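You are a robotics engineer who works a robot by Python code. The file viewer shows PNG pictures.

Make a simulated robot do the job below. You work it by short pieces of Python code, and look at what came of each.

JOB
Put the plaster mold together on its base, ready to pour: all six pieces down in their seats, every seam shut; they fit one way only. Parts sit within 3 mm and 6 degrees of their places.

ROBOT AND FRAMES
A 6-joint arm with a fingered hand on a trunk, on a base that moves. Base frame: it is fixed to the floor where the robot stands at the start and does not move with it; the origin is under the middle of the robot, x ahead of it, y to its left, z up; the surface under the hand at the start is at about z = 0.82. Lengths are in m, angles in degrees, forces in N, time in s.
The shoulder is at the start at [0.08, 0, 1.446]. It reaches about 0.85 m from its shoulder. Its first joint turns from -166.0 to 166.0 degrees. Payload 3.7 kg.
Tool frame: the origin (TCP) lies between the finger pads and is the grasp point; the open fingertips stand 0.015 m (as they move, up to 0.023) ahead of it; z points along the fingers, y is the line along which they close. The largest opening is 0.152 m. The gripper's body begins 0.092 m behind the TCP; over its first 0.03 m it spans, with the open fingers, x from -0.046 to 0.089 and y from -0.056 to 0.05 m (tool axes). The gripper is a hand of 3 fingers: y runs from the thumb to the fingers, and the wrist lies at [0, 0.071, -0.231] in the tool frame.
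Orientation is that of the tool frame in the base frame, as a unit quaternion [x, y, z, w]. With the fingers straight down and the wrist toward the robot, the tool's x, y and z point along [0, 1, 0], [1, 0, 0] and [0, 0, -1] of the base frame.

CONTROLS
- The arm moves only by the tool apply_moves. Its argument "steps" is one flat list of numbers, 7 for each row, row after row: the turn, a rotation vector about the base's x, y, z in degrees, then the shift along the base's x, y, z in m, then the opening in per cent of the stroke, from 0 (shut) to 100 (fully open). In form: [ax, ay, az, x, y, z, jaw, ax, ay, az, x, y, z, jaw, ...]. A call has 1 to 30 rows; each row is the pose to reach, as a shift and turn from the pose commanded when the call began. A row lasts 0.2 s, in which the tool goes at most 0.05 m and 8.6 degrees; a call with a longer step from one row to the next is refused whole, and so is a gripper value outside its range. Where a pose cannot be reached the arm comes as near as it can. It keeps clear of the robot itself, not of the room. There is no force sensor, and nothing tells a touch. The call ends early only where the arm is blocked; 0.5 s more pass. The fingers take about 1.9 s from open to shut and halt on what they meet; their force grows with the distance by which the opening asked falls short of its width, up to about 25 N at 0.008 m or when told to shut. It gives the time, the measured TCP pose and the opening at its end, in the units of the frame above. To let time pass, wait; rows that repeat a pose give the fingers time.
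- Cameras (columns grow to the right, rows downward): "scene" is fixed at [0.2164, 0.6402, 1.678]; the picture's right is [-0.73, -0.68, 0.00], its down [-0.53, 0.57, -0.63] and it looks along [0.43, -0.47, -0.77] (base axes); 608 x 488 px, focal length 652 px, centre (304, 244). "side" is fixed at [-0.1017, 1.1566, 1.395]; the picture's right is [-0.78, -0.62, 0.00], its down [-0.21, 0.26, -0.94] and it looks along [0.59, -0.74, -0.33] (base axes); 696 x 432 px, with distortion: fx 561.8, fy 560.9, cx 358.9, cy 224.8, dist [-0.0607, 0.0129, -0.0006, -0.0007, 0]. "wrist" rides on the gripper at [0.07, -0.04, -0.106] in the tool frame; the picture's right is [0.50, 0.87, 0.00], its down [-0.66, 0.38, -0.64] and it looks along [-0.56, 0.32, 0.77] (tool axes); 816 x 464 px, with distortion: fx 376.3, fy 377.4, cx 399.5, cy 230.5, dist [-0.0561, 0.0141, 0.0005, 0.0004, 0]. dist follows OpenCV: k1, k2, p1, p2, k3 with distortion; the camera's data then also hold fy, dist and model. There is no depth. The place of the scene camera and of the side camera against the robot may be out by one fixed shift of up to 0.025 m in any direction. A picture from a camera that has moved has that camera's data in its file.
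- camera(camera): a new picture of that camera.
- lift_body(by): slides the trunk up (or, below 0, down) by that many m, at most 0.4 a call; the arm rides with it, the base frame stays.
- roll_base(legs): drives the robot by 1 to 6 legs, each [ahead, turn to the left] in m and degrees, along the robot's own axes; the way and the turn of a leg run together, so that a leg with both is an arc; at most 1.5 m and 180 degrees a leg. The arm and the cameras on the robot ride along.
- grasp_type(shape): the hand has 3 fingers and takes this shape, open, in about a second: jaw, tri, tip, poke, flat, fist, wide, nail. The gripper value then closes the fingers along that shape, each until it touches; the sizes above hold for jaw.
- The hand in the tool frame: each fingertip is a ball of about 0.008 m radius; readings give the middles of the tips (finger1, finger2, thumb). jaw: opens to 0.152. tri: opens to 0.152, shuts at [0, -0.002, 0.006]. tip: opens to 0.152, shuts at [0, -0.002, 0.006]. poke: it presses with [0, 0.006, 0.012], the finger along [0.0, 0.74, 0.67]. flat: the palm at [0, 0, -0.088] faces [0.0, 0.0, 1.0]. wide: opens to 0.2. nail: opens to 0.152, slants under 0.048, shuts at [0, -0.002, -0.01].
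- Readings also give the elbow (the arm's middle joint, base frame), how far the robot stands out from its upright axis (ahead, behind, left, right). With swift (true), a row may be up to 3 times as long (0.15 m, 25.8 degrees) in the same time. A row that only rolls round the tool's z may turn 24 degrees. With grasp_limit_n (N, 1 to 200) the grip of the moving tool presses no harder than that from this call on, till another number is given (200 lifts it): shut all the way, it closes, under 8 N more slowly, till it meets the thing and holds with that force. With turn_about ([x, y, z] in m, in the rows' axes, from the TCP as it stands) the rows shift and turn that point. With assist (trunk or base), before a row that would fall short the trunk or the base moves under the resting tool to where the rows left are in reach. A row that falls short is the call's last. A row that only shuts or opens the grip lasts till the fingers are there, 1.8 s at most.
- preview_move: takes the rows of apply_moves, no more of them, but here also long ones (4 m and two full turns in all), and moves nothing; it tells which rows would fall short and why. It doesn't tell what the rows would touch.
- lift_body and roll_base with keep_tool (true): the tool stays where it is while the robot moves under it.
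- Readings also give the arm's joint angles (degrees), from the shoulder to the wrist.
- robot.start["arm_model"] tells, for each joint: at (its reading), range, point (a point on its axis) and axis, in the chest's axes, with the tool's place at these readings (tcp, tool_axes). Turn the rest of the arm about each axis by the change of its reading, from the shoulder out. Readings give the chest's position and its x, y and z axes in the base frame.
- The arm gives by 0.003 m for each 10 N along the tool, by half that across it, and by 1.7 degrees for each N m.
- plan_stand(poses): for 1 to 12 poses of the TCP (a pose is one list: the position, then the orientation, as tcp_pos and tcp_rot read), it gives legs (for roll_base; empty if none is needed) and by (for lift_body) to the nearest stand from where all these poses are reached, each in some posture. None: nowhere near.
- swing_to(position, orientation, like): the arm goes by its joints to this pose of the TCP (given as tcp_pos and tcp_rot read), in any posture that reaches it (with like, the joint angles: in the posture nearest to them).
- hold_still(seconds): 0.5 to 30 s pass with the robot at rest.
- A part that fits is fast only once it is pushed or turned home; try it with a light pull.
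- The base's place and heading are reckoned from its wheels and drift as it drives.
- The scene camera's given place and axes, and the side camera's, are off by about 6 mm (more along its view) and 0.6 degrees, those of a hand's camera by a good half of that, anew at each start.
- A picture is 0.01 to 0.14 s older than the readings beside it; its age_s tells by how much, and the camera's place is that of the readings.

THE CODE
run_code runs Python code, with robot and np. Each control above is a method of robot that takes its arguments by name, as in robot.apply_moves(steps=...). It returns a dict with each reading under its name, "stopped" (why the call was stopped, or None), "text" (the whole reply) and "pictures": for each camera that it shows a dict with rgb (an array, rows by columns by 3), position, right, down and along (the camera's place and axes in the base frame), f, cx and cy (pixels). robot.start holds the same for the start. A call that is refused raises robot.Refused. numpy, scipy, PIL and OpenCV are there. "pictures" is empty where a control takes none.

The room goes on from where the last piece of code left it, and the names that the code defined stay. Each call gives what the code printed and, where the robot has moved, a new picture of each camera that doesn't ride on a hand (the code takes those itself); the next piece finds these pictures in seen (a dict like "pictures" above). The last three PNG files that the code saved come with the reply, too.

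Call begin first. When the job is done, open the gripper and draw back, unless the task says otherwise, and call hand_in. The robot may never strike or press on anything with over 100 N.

Request:
begin()

```text
The code runs in /workdir/runs/start0.
t: 0.0
tcp_pos: [0.5312, -0.083, 0.9225]
tcp_rot: [0.707, 0.707, 0.0, 0.001]
finger_gap: 0.1518
shape: jaw
fingertips: [[0.0729, 0.0422, 0.006], [-0.0726, 0.0418, 0.0055], [-0.0004, -0.0848, 0.0057]]
joint angles: [9.1, 49.7, 0.0, 26.0, -6.5, -115.2, -9.8]
elbow: [0.3583, -0.045, 1.2526]
trunk travel left (down, up): [-0.807, 0.033]
robot x, y, heading: [0.0002, -0.001, -0.1]
stands out: [0.656, 0.268, 0.304, 0.304]
chest position: [0.0007, 0.0003, 1.4461]
chest axes: [[1.0, 0.0, 0.0], [0.0, 1.0, 0.0], [0.0, 0.0, 1.0]]
at 0 s; pictures: scene, side
```

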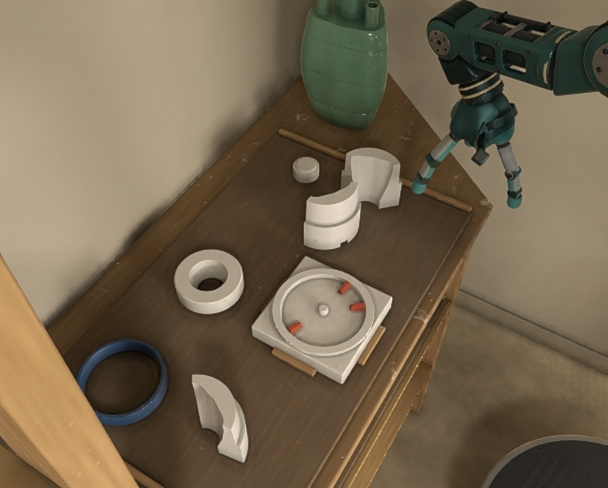

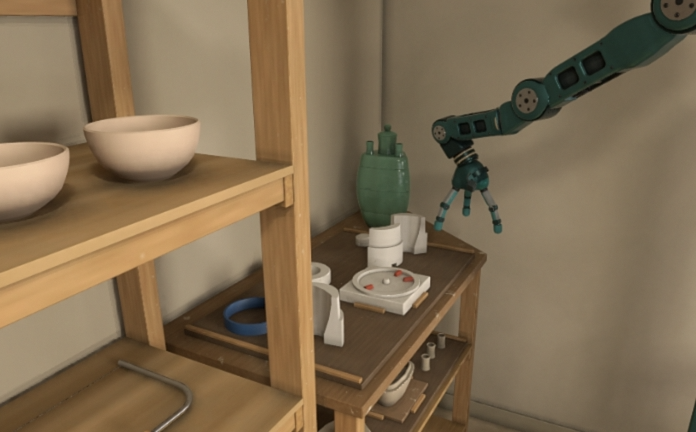

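```python
import cv2, json
from PIL import Image
print({k:(v if k not in('pictures',) else list(v.keys())) for k,v in robot.start.items() if k!='text'})
p=robot.start['pictures']
for n in p: print(n,{k:v for k,v in p[n].items() if k!='rgb'})
def save(img,name,s=1,box=None):
    if box: img=img[box[1]:box[3],box[0]:box[2]]
    im=Image.fromarray(img); im=im.resize((int(im.width*s),int(im.height*s)),Image.LANCZOS); im.save(name)
save(p['scene']['rgb'],'a.png',3.5,(60,130,420,480))
save(p['side']['rgb'],'b.png',4,(200,180,480,400))
r=robot.camera(camera='wrist')
w=r['pictures']['wrist']; print({k:v for k,v in w.items() if k!='rgb'})
save(w['rgb'],'c.png',1.5)
```

```text
{'stopped': None, 't': 0.0, 'tcp_pos': [0.5312, -0.083, 0.9225], 'tcp_rot': [0.707, 0.707, 0.0, 0.001], 'finger_gap': 0.1518, 'shape': 'jaw', 'fingertips': [[0.0729, 0.0422, 0.006], [-0.0726, 0.0418, 0.0055], [-0.0004, -0.0848, 0.0057]], 'joint angles': [9.1, 49.7, 0.0, 26.0, -6.5, -115.2, -9.8], 'elbow': [0.3583, -0.045, 1.2526], 'trunk travel left (down, up)': [-0.807, 0.033], 'robot x, y, heading': [0.0002, -0.001, -0.1], 'stands out': [0.656, 0.268, 0.304, 0.304], 'chest position': [0.0007, 0.0003, 1.4461], 'chest axes': [[1.0, 0.0, 0.0], [0.0, 1.0, 0.0], [0.0, 0.0, 1.0]], 'pictures': ['scene', 'wrist', 'side'], 'arm_model': {'at': [9.13, 49.69, 0.0, 25.98, -6.46, -115.17, -9.78], 'range': [[-164.0, 164.0], [-66.0, 124.0], [0.0, 0.0], [2.0, 147.0], [-164.0, 164.0], [-115.0, 55.0], [-172.0, 172.0]], 'point': [[0.0799, 0.0, 0.0983], [0.0799, 0.0, 0.0001], [0.157, -0.0123, -0.0662], [0.3593, -0.0448, -0.194], [0.4308, -0.0563, -0.2487], [0.6011, -0.0837, -0.2928], [0.5561, -0.0837, -0.3464]], 'axis': [[0.0, 0.0, -1.0], [-0.1586, -0.9873, 0.0], [0.0, 0.0, 0.0], [-0.1586, -0.9873, 0.0], [0.9566, -0.1537, -0.2476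], [-0.1301, -0.9855, 0.1091], [-0.6428, 0.0001, -0.7661]], 'slides': [False, False, False, False, False, False, False], 'tcp': [0.5304, -0.0837, -0.5233], 'tool_axes': [[0.0, 1.0, 0.0001], [1.0, 0.0, 0.0], [0.0, 0.0001, -1.0]]}}
scene {'position': array([0.2164, 0.6402, 1.678 ]), 'right': array([-0.7332, -0.68  ,  0.    ]), 'down': array([-0.5255,  0.5666, -0.6347]), 'along': array([ 0.4316, -0.4654, -0.7728]), 'f': 652.1, 'cx': 304.0, 'cy': 244.0, 'age_s': 0.063}
wrist {'position': array([ 0.4908, -0.0135,  1.028 ]), 'right': array([ 8.660e-01,  4.999e-01, -1.000e-04]), 'down': array([ 0.3832, -0.6637,  0.6425]), 'along': array([ 0.3211, -0.5564, -0.7663]), 'f': 376.3, 'cx': 399.5, 'cy': 230.5, 'fy': 377.4, 'dist': array([-0.0561,  0.0141,  0.0005,  0.0004,  0.    ]), 'model': 'radial', 'age_s': 0.04}
side {'position': array([-0.1017,  1.1566,  1.395 ]), 'right': array([-0.7835, -0.6214,  0.    ]), 'down': array([-0.2075,  0.2617, -0.9426]), 'along': array([ 0.5857, -0.7385, -0.334 ]), 'f': 561.8, 'cx': 358.9, 'cy': 224.8, 'fy': 560.9, 'dist': array([-0.0607,  0.0129, -0.0006, -0.0007,  0.    ]), 'model': 'radial', 'age_s': 0.073}
{'position': array([ 0.4908, -0.0135,  1.028 ]), 'right': array([ 8.660e-01,  4.999e-01, -1.000e-04]), 'down': array([ 0.3832, -0.6637,  0.6425]), 'along': array([ 0.3211, -0.5564, -0.7663]), 'f': 376.3, 'cx': 399.5, 'cy': 230.5, 'fy': 377.4, 'dist': array([-0.0561,  0.0141,  0.0005,  0.0004,  0.    ]), 'model': 'radial', 'age_s': 0.04}
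at 0 s; pictures: a.png, b.png, c.png
```

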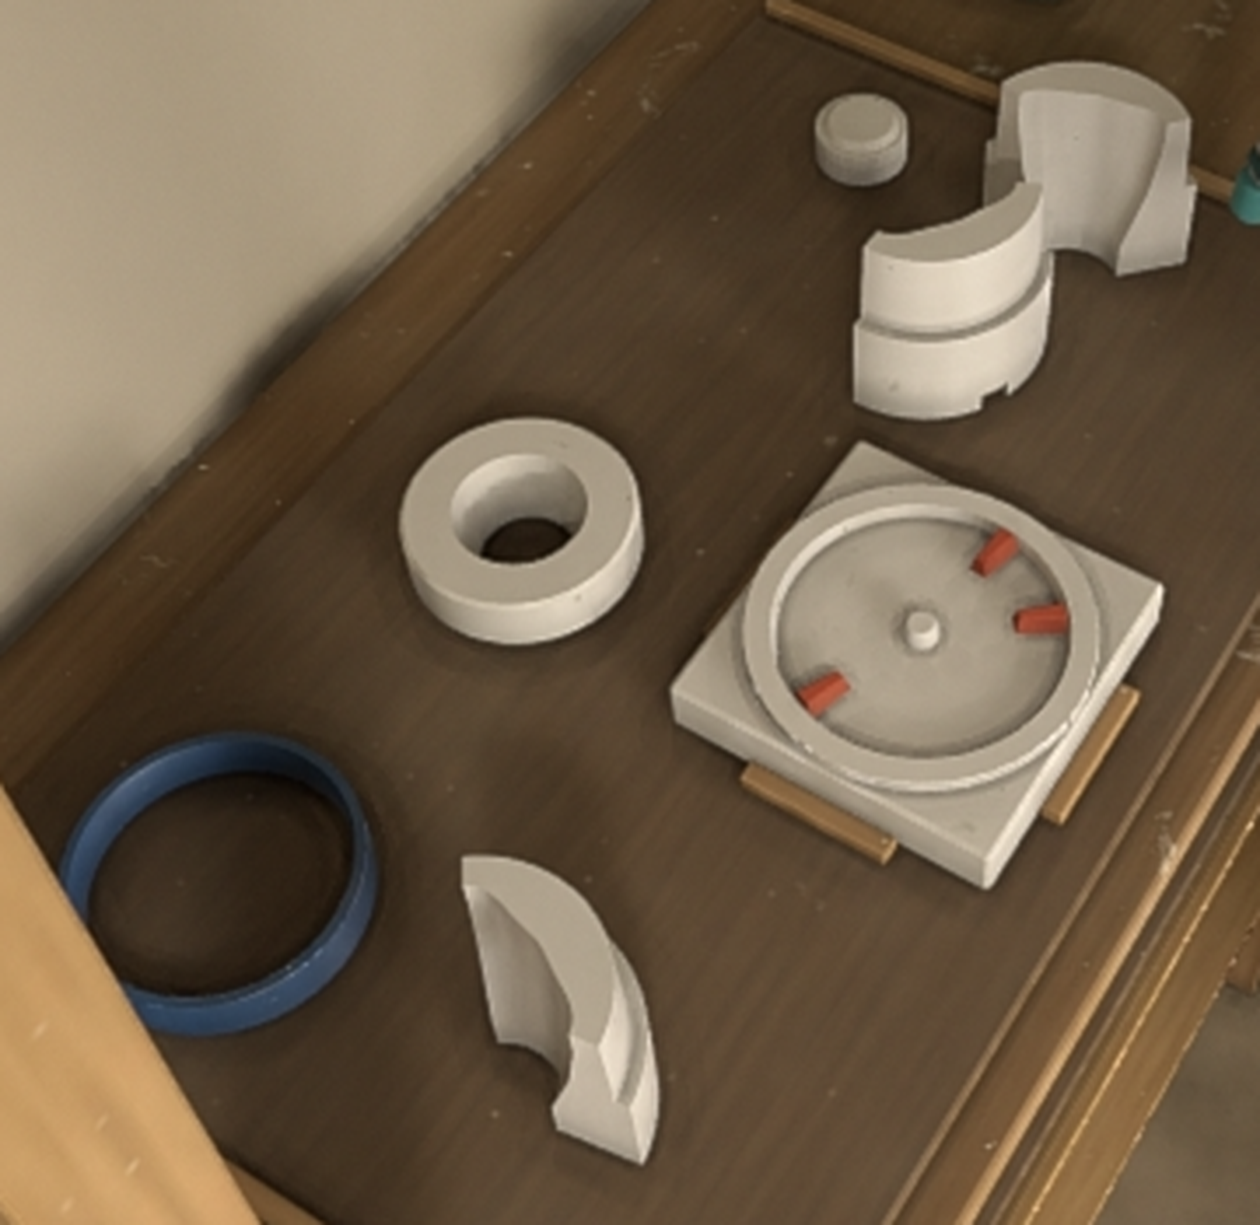

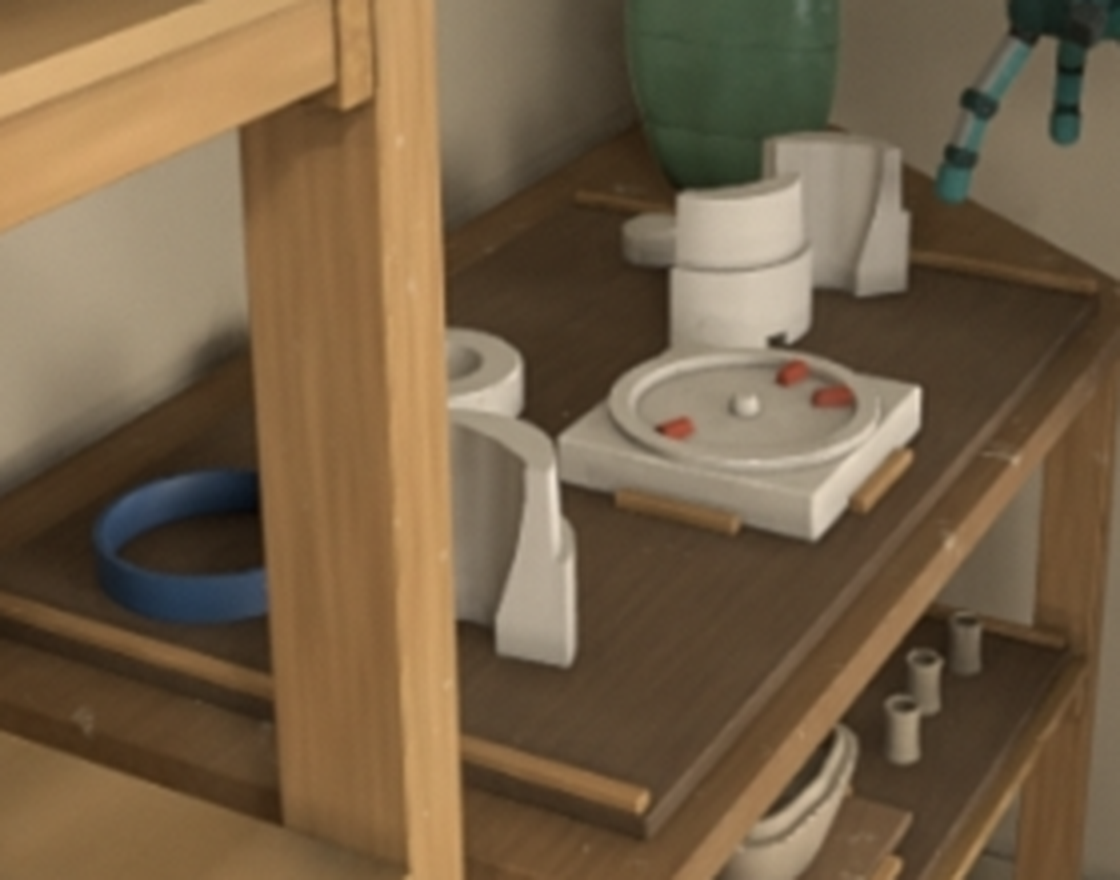

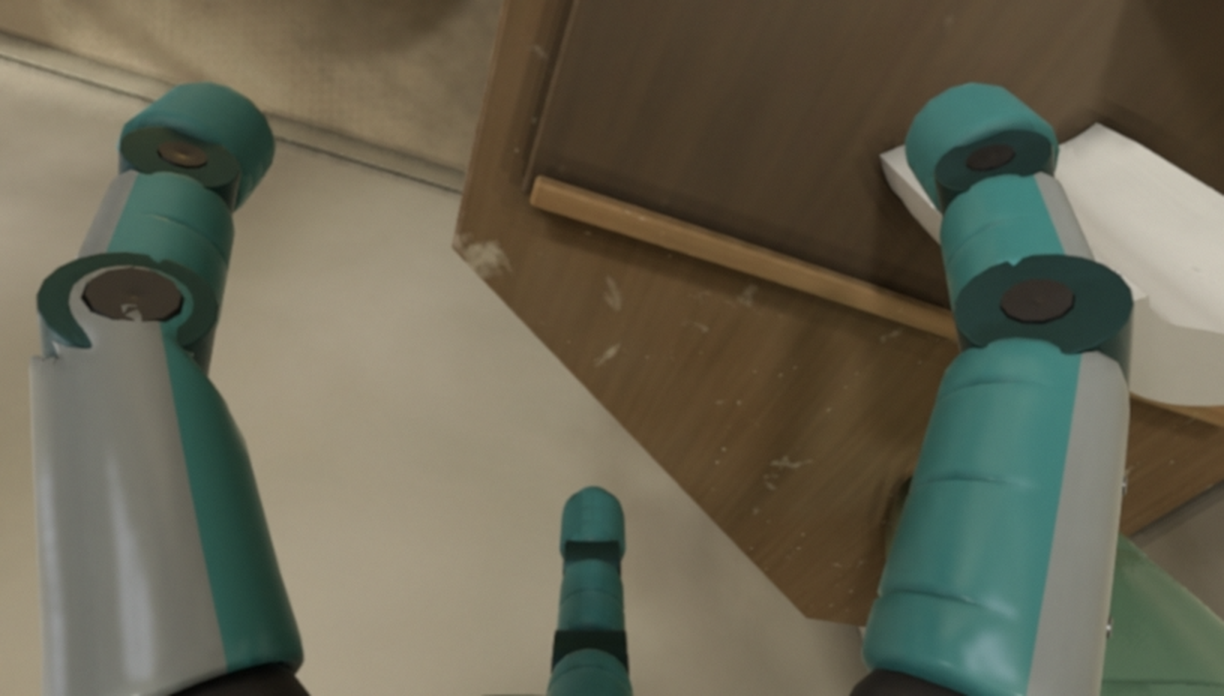

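```python
from scipy.spatial.transform import Rotation as Rot
from scipy.optimize import least_squares
np.set_printoptions(precision=4,suppress=True,linewidth=160)
def K(c): return np.array([[c['f'],0,c['cx']],[0,c.get('fy',c['f']),c['cy']],[0,0,1.]])
def Rc(c): return np.array([c['right'],c['down'],c['along']]).T
def ray(c,uv):
    uv=np.array(uv,float).reshape(-1,1,2)
    n=cv2.undistortPoints(uv,K(c),np.array(c.get('dist',np.zeros(5)),float)).reshape(-1,2)
    d=np.c_[n,np.ones(len(n))]@Rc(c).T
    return d/np.linalg.norm(d,axis=1,keepdims=True)
def bp(c,uv,z):
    d=ray(c,uv); o=np.array(c['position'])
    return (o+d*((z-o[2])/d[:,2])[:,None]).squeeze()
def proj(c,P):
    P=np.array(P,float).reshape(-1,3)
    q=(P-c['position'])@Rc(c)
    x=q[:,0]/q[:,2];y=q[:,1]/q[:,2]
    k1,k2,p1,p2,k3=c.get('dist',np.zeros(5)); r2=x*x+y*y
    f=1+k1*r2+k2*r2*r2+k3*r2**3
    xd=x*f+2*p1*x*y+p2*(r2+2*x*x); yd=y*f+p1*(r2+2*y*y)+2*p2*x*y
    return np.c_[c['f']*xd+c['cx'],c.get('fy',c['f'])*yd+c['cy']].squeeze()
def tri(obs):
    A=np.zeros((3,3));b=np.zeros(3)
    for c,uv in obs:
        d=ray(c,uv)[0];M=np.eye(3)-np.outer(d,d);A+=M;b+=M@c['position']
    X=np.linalg.solve(A,b)
    return X,[np.round(proj(c,X)-uv,1) for c,uv in obs]
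S0=p['scene'];D0=p['side']
a=lambda u,v:(60+u/3.5,130+v/3.5)
b=lambda u,v:(200+u/4,180+v/4)
print('pin',tri([(S0,a(922,622)),(D0,b(745,398))]))
print('corner',tri([(S0,a(988,858)),(D0,b(815,492))]))
print('corner bot',tri([(S0,a(988,888)),(D0,b(815,540))]))
print('wallA top',tri([(S0,a(595,1045)),(D0,b(552,468))]))
print('wallA bot',tri([(S0,a(643,1163)),(D0,b(572,667))]))
print('plug',tri([(S0,a(862,120)),(D0,b(658,225))]))
for n,uv,z in [('band',a(220,870),.84),('ring',a(520,508),.86),('plug',a(862,120),.84),('wB',a(950,240),.91),('wC',a(1100,85),.91),('wA',a(550,930),.91),('pin',a(922,622),.86),('vase',(345,110),.83)]:
    print(n,bp(S0,uv,z))
```

```text
pin (array([0.5683, 0.2151, 0.8549]), [array([1.1, 0.2]), array([-0.7, -0.1])])
corner (array([0.4751, 0.2807, 0.8521]), [array([0.7, 0.1]), array([-0.4, -0. ])])
corner bot (array([0.4754, 0.2785, 0.8228]), [array([0.5, 0.1]), array([-0.4, -0. ])])
wallA top (array([0.5024, 0.4598, 0.9289]), [array([1.8, 0.3]), array([-1.2, -0.2])])
wallA bot (array([0.4954, 0.4548, 0.8239]), [array([1.3, 0.2]), array([-0.9, -0.1])])
plug (array([ 0.81  , -0.0119,  0.8362]), [array([2.1, 0.4]), array([-1.4, -0.2])])
band [0.7049 0.4922 0.84  ]
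ring [0.7397 0.2951 0.86  ]
plug [ 0.811  -0.0071  0.84  ]
wB [0.6774 0.0779 0.91  ]
wC [ 0.6924 -0.0507  0.91  ]
wA [0.556  0.4374 0.91  ]
pin [0.5676 0.2186 0.86  ]
vase [ 0.8679 -0.1843  0.83  ]
at 0 s; pictures: none, as the robot has not moved
```

```python
AM=robot.start['arm_model']
q0=np.array(AM['at']);AX=np.array(AM['axis']);PT=np.array(AM['point']);RG=np.array(AM['range'])
T0=np.array(AM['tcp']);R0=np.array(AM['tool_axes']).T
JI=[0,1,3,4,5,6]
def fk(q,full=False):
    R=np.eye(3);t=np.zeros(3);pts=[]
    for i in JI:
        Ri=Rot.from_rotvec(AX[i]/np.linalg.norm(AX[i])*np.radians(q[i]-q0[i])).as_matrix()
        pts.append(R@PT[i]+t)
        t=t+R@(PT[i]-Ri@PT[i]);R=R@Ri
    if full: return R@T0+t,R@R0,pts
    return R@T0+t,R@R0
def Rdown(yaw):  # yaw = direction of tool y in the base frame
    c,s=np.cos(np.radians(yaw)),np.sin(np.radians(yaw))
    y=np.array([c,s,0]);z=np.array([0,0,-1.]);return np.array([np.cross(y,z),y,z]).T
def ik(P,R,seed,chest):
    def f(x):
        q=np.zeros(7);q[JI]=x;t,Rr=fk(q)
        return np.r_[(t+chest-P)*10,Rot.from_matrix(Rr@R.T).as_rotvec()]
    lo,hi=RG[JI,0],RG[JI,1]
    s=least_squares(f,np.clip(np.array(seed)[JI],lo+.01,hi-.01),bounds=(lo,hi),x_scale=50,max_nfev=60)
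    q=np.zeros(7);q[JI]=s.x
    return q,np.linalg.norm(s.fun)
print(Rdown(0))
import time;t=time.time()
for h in (1.446,1.3,1.2):
  for n,P in [('base',(.568,.217,.93)),('wA',(.55,.44,.91)),('band',(.7,.49,.84)),('plug',(.81,-.01,.84)),('wC',(.69,-.05,.91))]:
    s=''
    for yaw in range(-180,180,30):
        best=None
        for seed in ([-20,50,0,40,0,-90,0],[-20,40,0,80,0,-20,170],[-20,40,0,80,0,-20,-170],[-20,40,0,80,-40,-60,90],[-20,40,0,80,40,-60,-90]):
            q,e=ik(np.array(P),Rdown(yaw),seed,np.array([0,0,h]))
            if e<1e-3: best=q;break
        s+=f' {yaw}:'+('ok' if best is not None else '--')
    print(h,n,s)
print(time.time()-t)
```

```text
[[-0.  1.  0.]
 [ 1.  0.  0.]
 [ 0.  0. -1.]]
1.446 base  -180:ok -150:ok -120:ok -90:ok -60:-- -30:-- 0:-- 30:-- 60:-- 90:-- 120:ok 150:ok
1.446 wA  -180:-- -150:-- -120:-- -90:-- -60:-- -30:-- 0:-- 30:-- 60:-- 90:-- 120:-- 150:--
1.446 band  -180:-- -150:-- -120:-- -90:-- -60:-- -30:-- 0:-- 30:-- 60:-- 90:-- 120:-- 150:--
1.446 plug  -180:-- -150:-- -120:-- -90:-- -60:-- -30:-- 0:-- 30:-- 60:-- 90:-- 120:-- 150:--
1.446 wC  -180:-- -150:-- -120:-- -90:-- -60:-- -30:-- 0:-- 30:-- 60:-- 90:-- 120:-- 150:--
1.3 base  -180:ok -150:-- -120:ok -90:ok -60:ok -30:-- 0:-- 30:-- 60:-- 90:-- 120:ok 150:ok
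1.3 wA  -180:-- -150:ok -120:ok -90:-- -60:-- -30:-- 0:-- 30:-- 60:-- 90:-- 120:-- 150:--
1.3 band  -180:-- -150:-- -120:-- -90:-- -60:-- -30:-- 0:-- 30:-- 60:-- 90:-- 120:-- 150:--
1.3 plug  -180:-- -150:-- -120:-- -90:-- -60:-- -30:-- 0:-- 30:-- 60:-- 90:-- 120:-- 150:--
1.3 wC  -180:-- -150:ok -120:ok -90:-- -60:-- -30:-- 0:-- 30:-- 60:-- 90:-- 120:ok 150:ok
1.2 base  -180:ok -150:-- -120:ok -90:ok -60:-- -30:-- 0:-- 30:-- 60:-- 90:-- 120:-- 150:ok
1.2 wA  -180:ok -150:ok -120:ok -90:ok -60:-- -30:-- 0:-- 30:-- 60:-- 90:-- 120:-- 150:--
1.2 band  -180:-- -150:-- -120:-- -90:-- -60:-- -30:-- 0:-- 30:-- 60:-- 90:-- 120:-- 150:--
1.2 plug  -180:-- -150:-- -120:-- -90:-- -60:-- -30:-- 0:-- 30:-- 60:-- 90:-- 120:-- 150:--
1.2 wC  -180:-- -150:ok -120:ok -90:-- -60:-- -30:-- 0:-- 30:-- 60:-- 90:-- 120:ok 150:ok
88.87010788917542
at 0 s; pictures: none, as the robot has not moved
```

```python
save(S0['rgb'],'a.png',2.2)
save(D0['rgb'],'b.png',2)
for uv in [(492,207),(440,298),(380,405),(335,484),(388,74),(300,82),(50,330)]:
    print(uv,bp(S0,uv,.815))
for uv in [(486,256),(360,410),(165,325)]:
    print(uv,bp(D0,uv,.815))
print('robot base',bp(S0,[(483,487),(520,448),(580,436),(607,438)],.3), bp(S0,[(483,487),(520,448),(580,436),(607,438)],.2))
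```

```text
(492, 207) [ 0.5093 -0.1722  0.815 ]
(440, 298) [0.4623 0.0543 0.815 ]
(380, 405) [0.4173 0.2644 0.815 ]
(335, 484) [0.3908 0.3922 0.815 ]
(388, 74) [ 0.8901 -0.3555  0.815 ]
(300, 82) [ 1.0114 -0.2044  0.815 ]
(50, 330) [0.8692 0.5134 0.815 ]
(486, 256) [ 0.4926 -0.1409  0.815 ]
(360, 410) [0.3597 0.5719 0.815 ]
(165, 325) [0.8432 0.6099 0.815 ]
robot base [[ 0.2635  0.0382  0.3   ]
 [ 0.2509 -0.0881  0.3   ]
 [ 0.1684 -0.2018  0.3   ]
 [ 0.1227 -0.2379  0.3   ]] [[ 0.2669 -0.0055  0.2   ]
 [ 0.2534 -0.141   0.2   ]
 [ 0.1649 -0.2629  0.2   ]
 [ 0.1159 -0.3017  0.2   ]]
at 0 s; pictures: a.png, b.png
```

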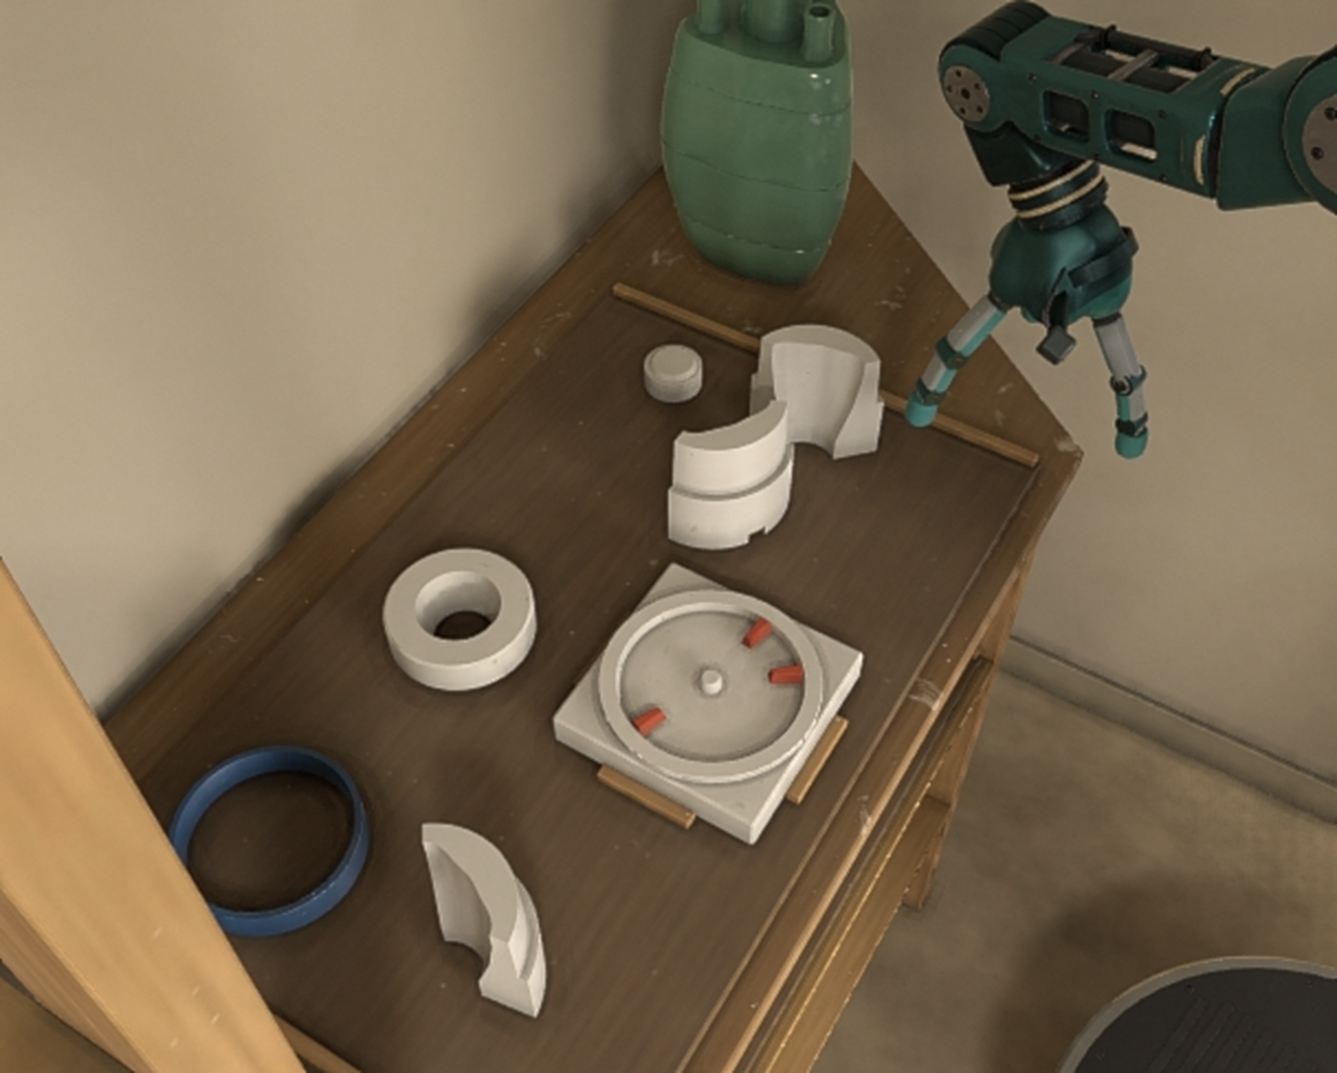

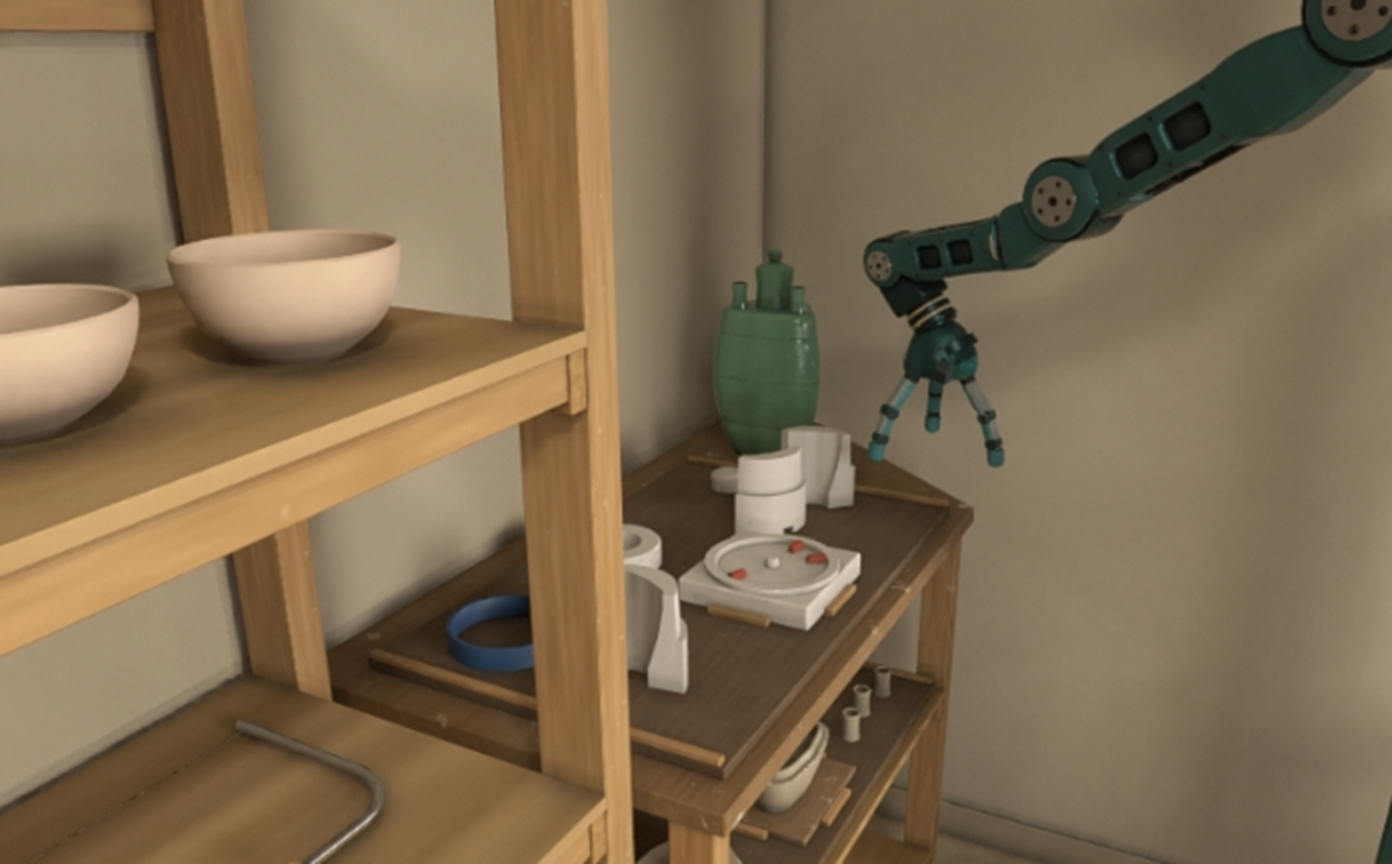

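```python
def Rz(a): a=np.radians(a);c,s=np.cos(a),np.sin(a);return np.array([[c,-s,0],[s,c,0],[0,0,1.]])
def Ry(a): a=np.radians(a);c,s=np.cos(a),np.sin(a);return np.array([[c,0,s],[0,1,0],[-s,0,c]])
def Rx(a): a=np.radians(a);c,s=np.cos(a),np.sin(a);return np.array([[1,0,0],[0,c,-s],[0,s,c]])
def Rchain(q): return Rz(-q[0])@Ry(-(q[1]+q[3]))@Rz(-q[4])@Ry(-q[5])@Rz(-q[6])
RT0=Rchain(q0).T@R0
L1=np.linalg.norm(PT[3]-PT[1]);L2=np.linalg.norm(PT[5]-PT[3])
e1=np.degrees(np.arcsin((PT[3]-PT[1])[2]/L1));e2=np.degrees(np.arcsin((PT[5]-PT[3])[2]/L2))
O1=q0[1]-e1;O2=q0[3]-(e2-e1)
WT=R0.T@(PT[5]-T0)
def ika(P,R,stand):
    # stand = x,y,heading,h ; returns list of (q,margin,elbow)
    H=Rz(stand[2]);C=np.array([stand[0],stand[1],stand[3]])
    W=H.T@(P+R@WT-C)-PT[1];Rl=H.T@R
    j1=-np.degrees(np.arctan2(W[1],W[0]));r=np.hypot(W[0],W[1]);d=np.hypot(r,W[2])
    c=(d*d-L1*L1-L2*L2)/(2*L1*L2)
    if abs(c)>1: return []
    rel=np.degrees(np.arccos(c));el=np.degrees(np.arctan2(W[2],r))-np.degrees(np.arctan2(L2*np.sin(np.radians(rel)),L1+L2*c))
    j2=el+O1;j4=rel+O2
    M=(Rz(-j1)@Ry(-(j2+j4))).T@Rl@RT0.T
    out=[]
    for sg in (1,-1):
        b=sg*np.degrees(np.arccos(np.clip(M[2,2],-1,1)));a=np.degrees(np.arctan2(sg*M[1,2],sg*M[0,2]));g=np.degrees(np.arctan2(sg*M[2,1],-sg*M[2,0]))
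        q=np.array([j1,j2,0,j4,-a,-b,-g])
        m=min(np.min(q[JI]-RG[JI,0]),np.min(RG[JI,1]-q[JI]),rel-5)
        E=C+H@(PT[1]+Rz(-j1)@np.array([L1*np.cos(np.radians(el)),0,L1*np.sin(np.radians(el))]))
        out.append((q,m,E))
    return out
print(ika(np.array([.5304,-.0837,.9227]),R0,(0,0,0,1.446)))
# post
def line2(c,uv): d=ray(c,uv)[0];return np.array(c['position'][:2]),d[:2]
o1,d1=line2(S0,(70,370));
for u in (308,295,258):
    o2,d2=line2(D0,(u,200));t=np.linalg.solve(np.c_[d1,-d2],o2-o1);print('post',o1+t[0]*d1)
parts={'base':(.568,.217,.94),'wA':(.55,.44,.91),'band':(.7,.49,.84),'ring':(.74,.295,.85),'plug':(.81,-.01,.84),'wB':(.677,.078,.91),'wC':(.69,-.05,.91)}
def table(stand,hs=np.arange(1.15,1.47,.03)):
    for n,P in parts.items():
        s=''
        for yaw in range(-180,180,15):
            ok=[h for h in hs if any(m>3 for q,m,E in ika(np.array(P),Rdown(yaw),(*stand,h))[:1])]
            s+=f'{yaw}:{ok[0]:.2f}-{ok[-1]:.2f} ' if ok else ''
        print(n,s)
for st in [(.13,.16,0),(.15,.05,11),(.1,.3,11)]:
    print(st);table(st)
```

```text
[(array([   9.1233,   49.69  ,    0.    ,   25.98  ,   -6.4553, -115.1707,   -9.7729]), np.float64(-0.17074724829548416), array([ 0.3593, -0.0449,  1.252 ])), (array([  9.1233,  49.69  ,   0.    ,  25.98  , 173.5447, 115.1707, 170.2271]), np.float64(-60.170747248295484), array([ 0.3593, -0.0449,  1.252 ]))]
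post [0.4332 0.5993]
post [0.4656 0.5932]
post [0.5707 0.5734]
(0.13, 0.16, 0)
base -180:1.45-1.45 -150:1.30-1.45 -135:1.30-1.45 -120:1.33-1.45 -105:1.36-1.45 -90:1.42-1.45 105:1.42-1.45 120:1.39-1.45 135:1.33-1.45 150:1.30-1.45 165:1.30-1.45 
wA -180:1.24-1.45 -165:1.21-1.45 -150:1.42-1.45 -120:1.21-1.45 -105:1.24-1.45 -90:1.24-1.45 -75:1.30-1.45 -60:1.33-1.45 -45:1.39-1.45 -30:1.45-1.45 105:1.45-1.45 120:1.42-1.45 135:1.36-1.45 150:1.30-1.45 165:1.27-1.45 
band -180:1.15-1.33 -165:1.15-1.36 -135:1.18-1.36 -120:1.15-1.36 -105:1.15-1.33 -90:1.15-1.30 -75:1.15-1.27 -60:1.15-1.18 120:1.15-1.15 135:1.15-1.24 150:1.15-1.27 165:1.15-1.33 
ring -180:1.15-1.45 -150:1.15-1.45 -135:1.15-1.42 -120:1.15-1.42 -105:1.15-1.39 -90:1.15-1.36 -75:1.21-1.30 -60:1.24-1.27 90:1.24-1.27 105:1.21-1.33 120:1.15-1.36 135:1.15-1.39 150:1.15-1.42 165:1.15-1.42 
plug -180:1.15-1.30 -165:1.15-1.27 -150:1.15-1.24 -135:1.15-1.18 105:1.15-1.18 120:1.15-1.24 135:1.15-1.27 150:1.15-1.30 
wB -180:1.39-1.45 -165:1.18-1.45 -150:1.21-1.45 -135:1.24-1.45 -120:1.27-1.45 -105:1.33-1.45 -90:1.39-1.45 -75:1.42-1.45 45:1.42-1.45 60:1.42-1.45 75:1.36-1.45 90:1.30-1.45 105:1.27-1.45 120:1.21-1.45 135:1.18-1.45 150:1.18-1.45 
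wC -180:1.15-1.45 -165:1.15-1.45 -150:1.18-1.45 -135:1.21-1.45 -120:1.27-1.42 -105:1.33-1.39 -90:1.36-1.36 45:1.36-1.36 60:1.33-1.42 75:1.27-1.45 90:1.21-1.45 105:1.15-1.45 120:1.15-1.45 135:1.15-1.45 165:1.42-1.45 
(0.15, 0.05, 11)
base -180:1.30-1.45 -165:1.45-1.45 -135:1.30-1.45 -120:1.30-1.45 -105:1.33-1.45 -90:1.36-1.45 -75:1.42-1.45 120:1.42-1.45 135:1.36-1.45 150:1.33-1.45 165:1.30-1.45 
wA -180:1.21-1.45 -165:1.18-1.45 -150:1.15-1.45 -120:1.36-1.45 -105:1.15-1.45 -90:1.18-1.45 -75:1.21-1.45 -60:1.27-1.45 -45:1.30-1.45 -30:1.36-1.45 -15:1.39-1.42 105:1.42-1.42 120:1.39-1.42 135:1.36-1.45 150:1.30-1.45 165:1.24-1.45 
band -180:1.15-1.21 -165:1.15-1.24 -150:1.15-1.27 -120:1.15-1.27 -105:1.15-1.24 -90:1.15-1.18 165:1.15-1.15 
ring -180:1.15-1.42 -165:1.30-1.42 -150:1.42-1.42 -135:1.15-1.42 -120:1.15-1.39 -105:1.15-1.39 -90:1.15-1.36 -75:1.15-1.30 -60:1.18-1.27 -45:1.21-1.21 105:1.21-1.24 120:1.15-1.30 135:1.15-1.33 150:1.15-1.36 165:1.15-1.39 
plug -180:1.36-1.36 -165:1.15-1.36 -150:1.15-1.36 -135:1.15-1.33 -120:1.15-1.27 -105:1.15-1.24 -90:1.15-1.15 75:1.15-1.15 90:1.15-1.21 105:1.15-1.27 120:1.15-1.33 135:1.15-1.33 150:1.15-1.36 165:1.33-1.36 
wB -165:1.30-1.45 -150:1.21-1.45 -135:1.24-1.45 -120:1.27-1.45 -105:1.30-1.45 -90:1.36-1.45 -75:1.42-1.45 -60:1.45-1.45 60:1.45-1.45 75:1.42-1.45 90:1.39-1.45 105:1.33-1.45 120:1.27-1.45 135:1.24-1.45 150:1.21-1.45 165:1.21-1.45 
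wC -180:1.27-1.45 -165:1.18-1.45 -150:1.21-1.45 -135:1.24-1.45 -120:1.30-1.45 -105:1.36-1.45 -90:1.39-1.45 -75:1.42-1.45 45:1.42-1.45 60:1.39-1.45 75:1.36-1.45 90:1.30-1.45 105:1.24-1.45 120:1.21-1.45 135:1.18-1.45 150:1.21-1.45 
(0.1, 0.3, 11)
base -180:1.33-1.45 -165:1.27-1.45 -150:1.30-1.45 -135:1.33-1.45 -120:1.39-1.45 -105:1.42-1.45 75:1.45-1.45 90:1.39-1.45 105:1.33-1.45 120:1.30-1.45 135:1.27-1.45 150:1.30-1.45 
wA -180:1.24-1.45 -150:1.36-1.45 -135:1.24-1.45 -120:1.27-1.45 -105:1.30-1.45 -90:1.33-1.45 -75:1.39-1.45 -60:1.45-1.45 105:1.42-1.45 120:1.36-1.45 135:1.33-1.45 150:1.27-1.45 165:1.27-1.45 
band -180:1.15-1.42 -150:1.21-1.42 -135:1.15-1.42 -120:1.15-1.39 -105:1.15-1.39 -90:1.15-1.36 -75:1.18-1.30 -60:1.21-1.27 90:1.24-1.24 105:1.18-1.30 120:1.15-1.33 135:1.15-1.36 150:1.15-1.39 165:1.15-1.42 
ring -165:1.15-1.42 -150:1.15-1.39 -135:1.15-1.39 -120:1.15-1.36 -105:1.15-1.33 -90:1.18-1.27 -75:1.21-1.21 75:1.21-1.24 90:1.15-1.30 105:1.15-1.33 120:1.15-1.36 135:1.15-1.39 150:1.15-1.42 165:1.15-1.42 
plug 
wB -180:1.15-1.45 -165:1.15-1.45 -150:1.15-1.45 -135:1.18-1.42 -120:1.24-1.39 -105:1.27-1.33 45:1.30-1.30 60:1.27-1.36 75:1.21-1.39 90:1.15-1.42 105:1.15-1.45 120:1.15-1.45 135:1.15-1.45 165:1.33-1.45 
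wC -180:1.15-1.33 -165:1.15-1.27 -150:1.15-1.18 90:1.15-1.27 105:1.15-1.30 120:1.15-1.33 135:1.27-1.36 165:1.15-1.36
at 0 s; pictures: none, as the robot has not moved
```

```python
ST={'r':robot.start}
def upd(r):
    if 'tcp_pos' in r: ST['r']=r
    return r
def cur():
    r=ST['r'];return np.array(r['tcp_pos']),Rot.from_quat(r['tcp_rot']).as_matrix()
def stand():
    r=ST['r'];x,y,h=r['robot x, y, heading'];return (x,y,h,r['chest position'][2])
def yawof(R): return np.degrees(np.arctan2(R[1,1],R[0,1]))
def show(r=None):
    r=r or ST['r'];P,R=cur()
    print('t',r['t'],'P',P,'yaw %.1f'%yawof(R),'z',R[:,2],'gap',r['finger_gap'],'q',r['joint angles'],'h',r['chest position'][2],'st',r['robot x, y, heading'],'stopped',r['stopped'])
JAW={'v':100.}
def path(wps,v=.03,w=7.,start=None):
    P0,R0_=start or cur();rows=[];Pa,Ra=P0,R0_
    for Pb,Rb in wps:
        Pb=np.array(Pb,float);rv=Rot.from_matrix(Rb@Ra.T).as_rotvec()
        n=int(max(1,np.ceil(np.linalg.norm(Pb-Pa)/v),np.ceil(np.degrees(np.linalg.norm(rv))/w)))
        for i in range(1,n+1):
            rows.append((Pa+(Pb-Pa)*i/n,Rot.from_rotvec(rv*i/n).as_matrix()@Ra))
        Pa,Ra=Pb,Rb
    return rows
def check(rows,st=None,verbose=False):
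    st=st or stand();mm=999;pq=None;ez=9
    for P,R in rows:
        s=ika(P,R,st)
        if not s:
            if verbose: print(P,'far')
            mm=min(mm,-99);continue
        q,m,E=s[0]
        if pq is not None and np.abs(q-pq).max()>40: mm=min(mm,-50)
        pq=q;mm=min(mm,m);ez=min(ez,E[2])
        if verbose: print(P,round(yawof(R)),q.round(0),round(m,1),E)
    return round(mm,1),round(ez,3)
def run(rows,jaw=None,**kw):
    if jaw is not None: JAW['v']=jaw
    P0,R0_=cur()
    for k in range(0,len(rows),30):
        ch=rows[k:k+30];steps=[]
        for P,R in ch:
            steps+=list(np.degrees(Rot.from_matrix(R@R0_.T).as_rotvec()))+list(P-P0)+[JAW['v']]
        r=upd(robot.apply_moves(steps=[float(x) for x in steps],**kw))
        P0,R0_=ch[-1]
        if r['stopped']: print('STOPPED',r['stopped']);return r
    return r
def go(wps,jaw=None,v=.03,w=7.,force=False,**kw):
    rows=path(wps,v,w);m,ez=check(rows)
    if m<1 and not force: raise Exception(f'margin {m}')
    return run(rows,jaw,**kw)
rows=path([((.52,-.06,.93),Rdown(-45)),((.53,-.02,.96),Rdown(-90)),((.55,0,1.03),Rdown(-135))],w=8)
print(check(rows,verbose=True))
```

```text
[ 0.5293 -0.0792  0.9237] -7 [   9.   48.    0.   29.   -1. -117.   -2.] -2.3 [ 0.3549 -0.0472  1.2459]
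[ 0.5275 -0.0753  0.925 ] -15 [  10.   47.    0.   33.    4. -119.    5.] -4.2 [ 0.3486 -0.0492  1.238 ]
[ 0.5256 -0.0715  0.9263] -22 [  11.   45.    0.   37.    9. -121.   14.] -5.8 [ 0.3413 -0.0509  1.2293]
[ 0.5237 -0.0677  0.9275] -30 [  11.   43.    0.   41.   14. -122.   22.] -6.7 [ 0.3333 -0.0522  1.2203]
[ 0.5219 -0.0638  0.9288] -38 [  12.   41.    0.   45.   19. -122.   30.] -7.0 [ 0.3246 -0.053   1.2111]
[ 0.52 -0.06  0.93] -45 [  12.   39.    0.   50.   24. -122.   39.] -6.6 [ 0.3154 -0.0534  1.202 ]
[ 0.5217 -0.0533  0.935 ] -52 [  12.   37.    0.   54.   29. -121.   48.] -5.5 [ 0.3086 -0.0522  1.1954]
[ 0.5233 -0.0467  0.94  ] -60 [  12.   36.    0.   58.   33. -119.   57.] -3.9 [ 0.3016 -0.0505  1.1888]
[ 0.525 -0.04   0.945] -68 [  12.   34.    0.   62.   36. -117.   66.] -1.6 [ 0.2943 -0.0484  1.1823]
[ 0.5267 -0.0333  0.95  ] -75 [  12.   32.    0.   66.   39. -114.   74.] 1.1 [ 0.2869 -0.0458  1.176 ]
[ 0.5283 -0.0267  0.955 ] -82 [  12.   31.    0.   70.   40. -111.   82.] 4.2 [ 0.2795 -0.0428  1.1701]
[ 0.53 -0.02  0.96] -90 [  11.   29.    0.   74.   41. -107.   90.] 7.7 [ 0.2723 -0.0394  1.1645]
[ 0.5333 -0.0167  0.9717] -98 [  11.   28.    0.   79.   42. -105.   98.] 10.2 [ 0.2679 -0.0374  1.1613]
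[ 0.5367 -0.0133  0.9833] -105 [  10.   27.    0.   82.   41. -102.  106.] 12.9 [ 0.2644 -0.035   1.1587]
[ 0.54  -0.01   0.995] -112 [ 10.  27.   0.  86.  39. -99. 114.] 15.5 [ 0.2617 -0.0323  1.1567]
[ 0.5433 -0.0067  1.0067] -120 [  9.  26.   0.  90.  37. -97. 122.] 17.9 [ 0.2599 -0.0292  1.1553]
[ 0.5467 -0.0033  1.0183] -128 [  8.  26.   0.  93.  34. -95. 130.] 20.0 [ 0.2593 -0.0258  1.1546]
[0.55 0.   1.03] -135 [  7.  26.   0.  95.  30. -93. 138.] 21.7 [ 0.2597 -0.022   1.1546]
(np.float64(-7.0), np.float64(1.155))
at 0 s; pictures: none, as the robot has not moved
```

```python
wps=[((.52,-.085,.94),Ry(-15)@Rdown(0)),((.53,-.085,.99),Ry(-30)@Rdown(-10)),((.54,-.06,1.03),Ry(-25)@Rdown(-75)),((.55,0,1.05),Ry(-10)@Rdown(-135))]
rows=path(wps,w=7)
print(check(rows,verbose=False))
if check(rows)[0]>0:
    run(rows);show()
else: check(rows,verbose=True)
```

```text
(np.float64(-13.1), np.float64(1.138))
[ 0.5275 -0.0837  0.9283] 0 [   9.   39.    0.   50.   -6. -123.  -11.] -8.3 [ 0.32   -0.0408  1.2041]
[ 0.5237 -0.0843  0.9342] 0 [  10.   33.    0.   63.   -6. -126.  -12.] -10.7 [ 0.2932 -0.0385  1.1799]
[ 0.52  -0.085  0.94 ] 0 [  10.   28.    0.   73.   -6. -126.  -13.] -11.2 [ 0.2697 -0.0366  1.1624]
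[ 0.5233 -0.085   0.9567] -4 [  12.   26.    0.   81.   -2. -127.  -10.] -12.2 [ 0.2558 -0.0375  1.1537]
[ 0.5267 -0.085   0.9733] -7 [  13.   23.    0.   89.    1. -127.   -6.] -12.4 [ 0.2433 -0.038   1.1466]
[ 0.53  -0.085  0.99 ] -12 [  14.   21.    0.   95.    5. -127.   -3.] -11.8 [ 0.2317 -0.038   1.1406]
[ 0.531  -0.0825  0.994 ] -19 [  14.   22.    0.   95.   10. -128.    5.] -12.7 [ 0.2342 -0.0402  1.1421]
[ 0.532 -0.08   0.998] -26 [  15.   22.    0.   95.   15. -128.   13.] -13.1 [ 0.2361 -0.0423  1.1433]
[ 0.533  -0.0775  1.002 ] -33 [  15.   22.    0.   95.   20. -128.   20.] -12.9 [ 0.2373 -0.0442  1.1442]
[ 0.534 -0.075  1.006] -40 [  16.   23.    0.   95.   24. -127.   28.] -12.3 [ 0.2379 -0.046   1.1448]
[ 0.535  -0.0725  1.01  ] -46 [  16.   23.    0.   96.   29. -126.   36.] -11.2 [ 0.2378 -0.0476  1.145 ]
[ 0.536 -0.07   1.014] -52 [  17.   23.    0.   96.   33. -125.   43.] -9.7 [ 0.2372 -0.0489  1.1449]
[ 0.537  -0.0675  1.018 ] -59 [  17.   23.    0.   97.   37. -123.   50.] -7.7 [ 0.236  -0.05    1.1445]
[ 0.538 -0.065  1.022] -65 [  18.   22.    0.   98.   40. -120.   57.] -5.5 [ 0.2343 -0.0508  1.1437]
[ 0.539  -0.0625  1.026 ] -71 [  18.   22.    0.   99.   43. -118.   64.] -2.9 [ 0.2322 -0.0512  1.1427]
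[ 0.54 -0.06  1.03] -76 [  18.   21.    0.  100.   45. -115.   70.] -0.1 [ 0.2296 -0.0513  1.1414]
[ 0.5411 -0.0533  1.0322] -83 [  17.   21.    0.  101.   46. -112.   78.] 3.1 [ 0.2287 -0.0479  1.1404]
[ 0.5422 -0.0467  1.0344] -89 [  16.   21.    0.  102.   45. -109.   85.] 6.3 [ 0.2281 -0.0445  1.1396]
[ 0.5433 -0.04    1.0367] -95 [  15.   21.    0.  103.   45. -106.   92.] 9.5 [ 0.2277 -0.041   1.139 ]
[ 0.5444 -0.0333  1.0389] -102 [  14.   20.    0.  103.   44. -102.   99.] 12.6 [ 0.2276 -0.0376  1.1385]
[ 0.5456 -0.0267  1.0411] -108 [ 13.  20.   0. 104.  42. -99. 107.] 15.6 [ 0.2278 -0.0342  1.1383]
[ 0.5467 -0.02    1.0433] -115 [ 11.  20.   0. 105.  40. -97. 114.] 18.5 [ 0.2284 -0.0309  1.1382]
[ 0.5478 -0.0133  1.0456] -121 [ 10.  20.   0. 105.  38. -94. 121.] 21.1 [ 0.2293 -0.0275  1.1383]
[ 0.5489 -0.0067  1.0478] -128 [  9.  20.   0. 106.  35. -92. 128.] 23.5 [ 0.2306 -0.0241  1.1387]
[0.55 0.   1.05] -135 [  7.  21.   0. 106.  32. -89. 136.] 25.5 [ 0.2322 -0.0207  1.1392]
at 0 s; pictures: none, as the robot has not moved
```

```python
def fkw(q,st=None):
    st=st or stand();t,R=fk(q);H=Rz(st[2]);return H@t+np.array([st[0],st[1],st[3]]),H@R
def qnow():
    P,R=cur();s=ika(P,R,stand())
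    qm=np.array(ST['r']['joint angles'])
    return qm
def jpath(qs,v=.035,w=7.,qa=None):
    qa=qnow() if qa is None else qa;rows=[]
    for qb in qs:
        qb=np.array(qb,float)
        n=1
        while True:
            ps=[fkw(qa+(qb-qa)*i/n) for i in range(n+1)]
            dm=max(np.linalg.norm(ps[i+1][0]-ps[i][0]) for i in range(n))/v
            am=max(np.degrees(Rot.from_matrix(ps[i+1][1]@ps[i][1].T).magnitude()) for i in range(n))/w
            if max(dm,am)<=1:break
            n=max(n+1,int(n*max(dm,am)))
        rows+=ps[1:];qa=qb
    return rows
rows=jpath([(9,52,0,38,-6,-112,-10),(9,40,0,65,5,-105,50),(7,28,0,92,30,-88,138)])
for P,R in rows: print(P,R[:,2],round(yawof(R)))
print(check(rows))
```

```text
[ 0.5557 -0.0888  0.9366] [ 0.0755 -0.0095 -0.9971] 0
[ 0.5802 -0.0919  0.952 ] [ 0.1507 -0.0184 -0.9884] 0
[ 0.6039 -0.0949  0.969 ] [ 0.225  -0.0272 -0.974 ] 1
[ 0.6267 -0.0977  0.9876] [ 0.2981 -0.0357 -0.9539] 1
[ 0.6337 -0.1046  0.9892] [ 0.3373 -0.0962 -0.9365] -5
[ 0.6391 -0.1113  0.9915] [ 0.3676 -0.1559 -0.9168] -11
[ 0.6429 -0.1177  0.9943] [ 0.389  -0.2138 -0.8961] -17
[ 0.6452 -0.1236  0.9975] [ 0.4017 -0.2692 -0.8753] -23
[ 0.6458 -0.129   1.0008] [ 0.4059 -0.3211 -0.8556] -30
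[ 0.645  -0.1336  1.0043] [ 0.4023 -0.3687 -0.838 ] -37
[ 0.6428 -0.1375  1.0076] [ 0.3916 -0.4113 -0.8231] -44
[ 0.6393 -0.1404  1.0108] [ 0.3745 -0.4481 -0.8117] -52
[ 0.6347 -0.1423  1.0138] [ 0.3522 -0.4785 -0.8044] -60
[ 0.6321 -0.1392  1.0153] [ 0.3288 -0.4911 -0.8067] -68
[ 0.6287 -0.135   1.0164] [ 0.3023 -0.4961 -0.8139] -76
[ 0.6247 -0.1295  1.0171] [ 0.2737 -0.493  -0.8259] -84
[ 0.6204 -0.1227  1.0177] [ 0.2441 -0.4812 -0.8419] -91
[ 0.6157 -0.1146  1.018 ] [ 0.2145 -0.4606 -0.8613] -97
[ 0.6109 -0.1051  1.0184] [ 0.1858 -0.4308 -0.8831] -103
[ 0.6059 -0.0943  1.0189] [ 0.1588 -0.392  -0.9062] -109
[ 0.601  -0.0822  1.0197] [ 0.1341 -0.3442 -0.9293] -114
[ 0.5962 -0.0688  1.0211] [ 0.1122 -0.2877 -0.9511] -119
[ 0.5915 -0.0543  1.0231] [ 0.0936 -0.2231 -0.9703] -124
[ 0.5869 -0.0387  1.026 ] [ 0.0783 -0.1511 -0.9854] -129
[ 0.5824 -0.0222  1.03  ] [ 0.0664 -0.0725 -0.9952] -133
[ 0.578  -0.0049  1.0352] [ 0.0578  0.0116 -0.9983] -138
(np.float64(0.6), np.float64(1.161))
at 0 s; pictures: none, as the robot has not moved
```

```python
upd(robot.lift_body(by=0.03));show()
rows=jpath([(9,52,0,38,-6,-112,-10),(9,40,0,65,5,-105,50),(7,28,0,92,30,-88,138)])
run(rows);show()
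def wr():
    r=robot.camera(camera='wrist');c=dict(r['pictures']['wrist']);c['P'],c['R']=cur();return c
w=wr();save(w['rgb'],'c.png',1.5)
```

```text
t 1.1 P [ 0.5315 -0.0837  0.9509] yaw 0.0 z [ 0.0014 -0.0014 -1.    ] gap 0.1518 q [9.1, 49.8, 0.0, 25.6, -6.4, -114.9, -9.7] h 1.4765 st [0.0002, -0.001, -0.1] stopped None
t 6.8 P [ 0.5773 -0.0031  1.0668] yaw -137.9 z [ 0.0558  0.0124 -0.9984] gap 0.1518 q [7.1, 28.0, 0.0, 92.6, 30.1, -88.6, 138.3] h 1.4765 st [0.0002, -0.001, -0.1] stopped None
at 7 s; pictures: scene, side, c.png
```

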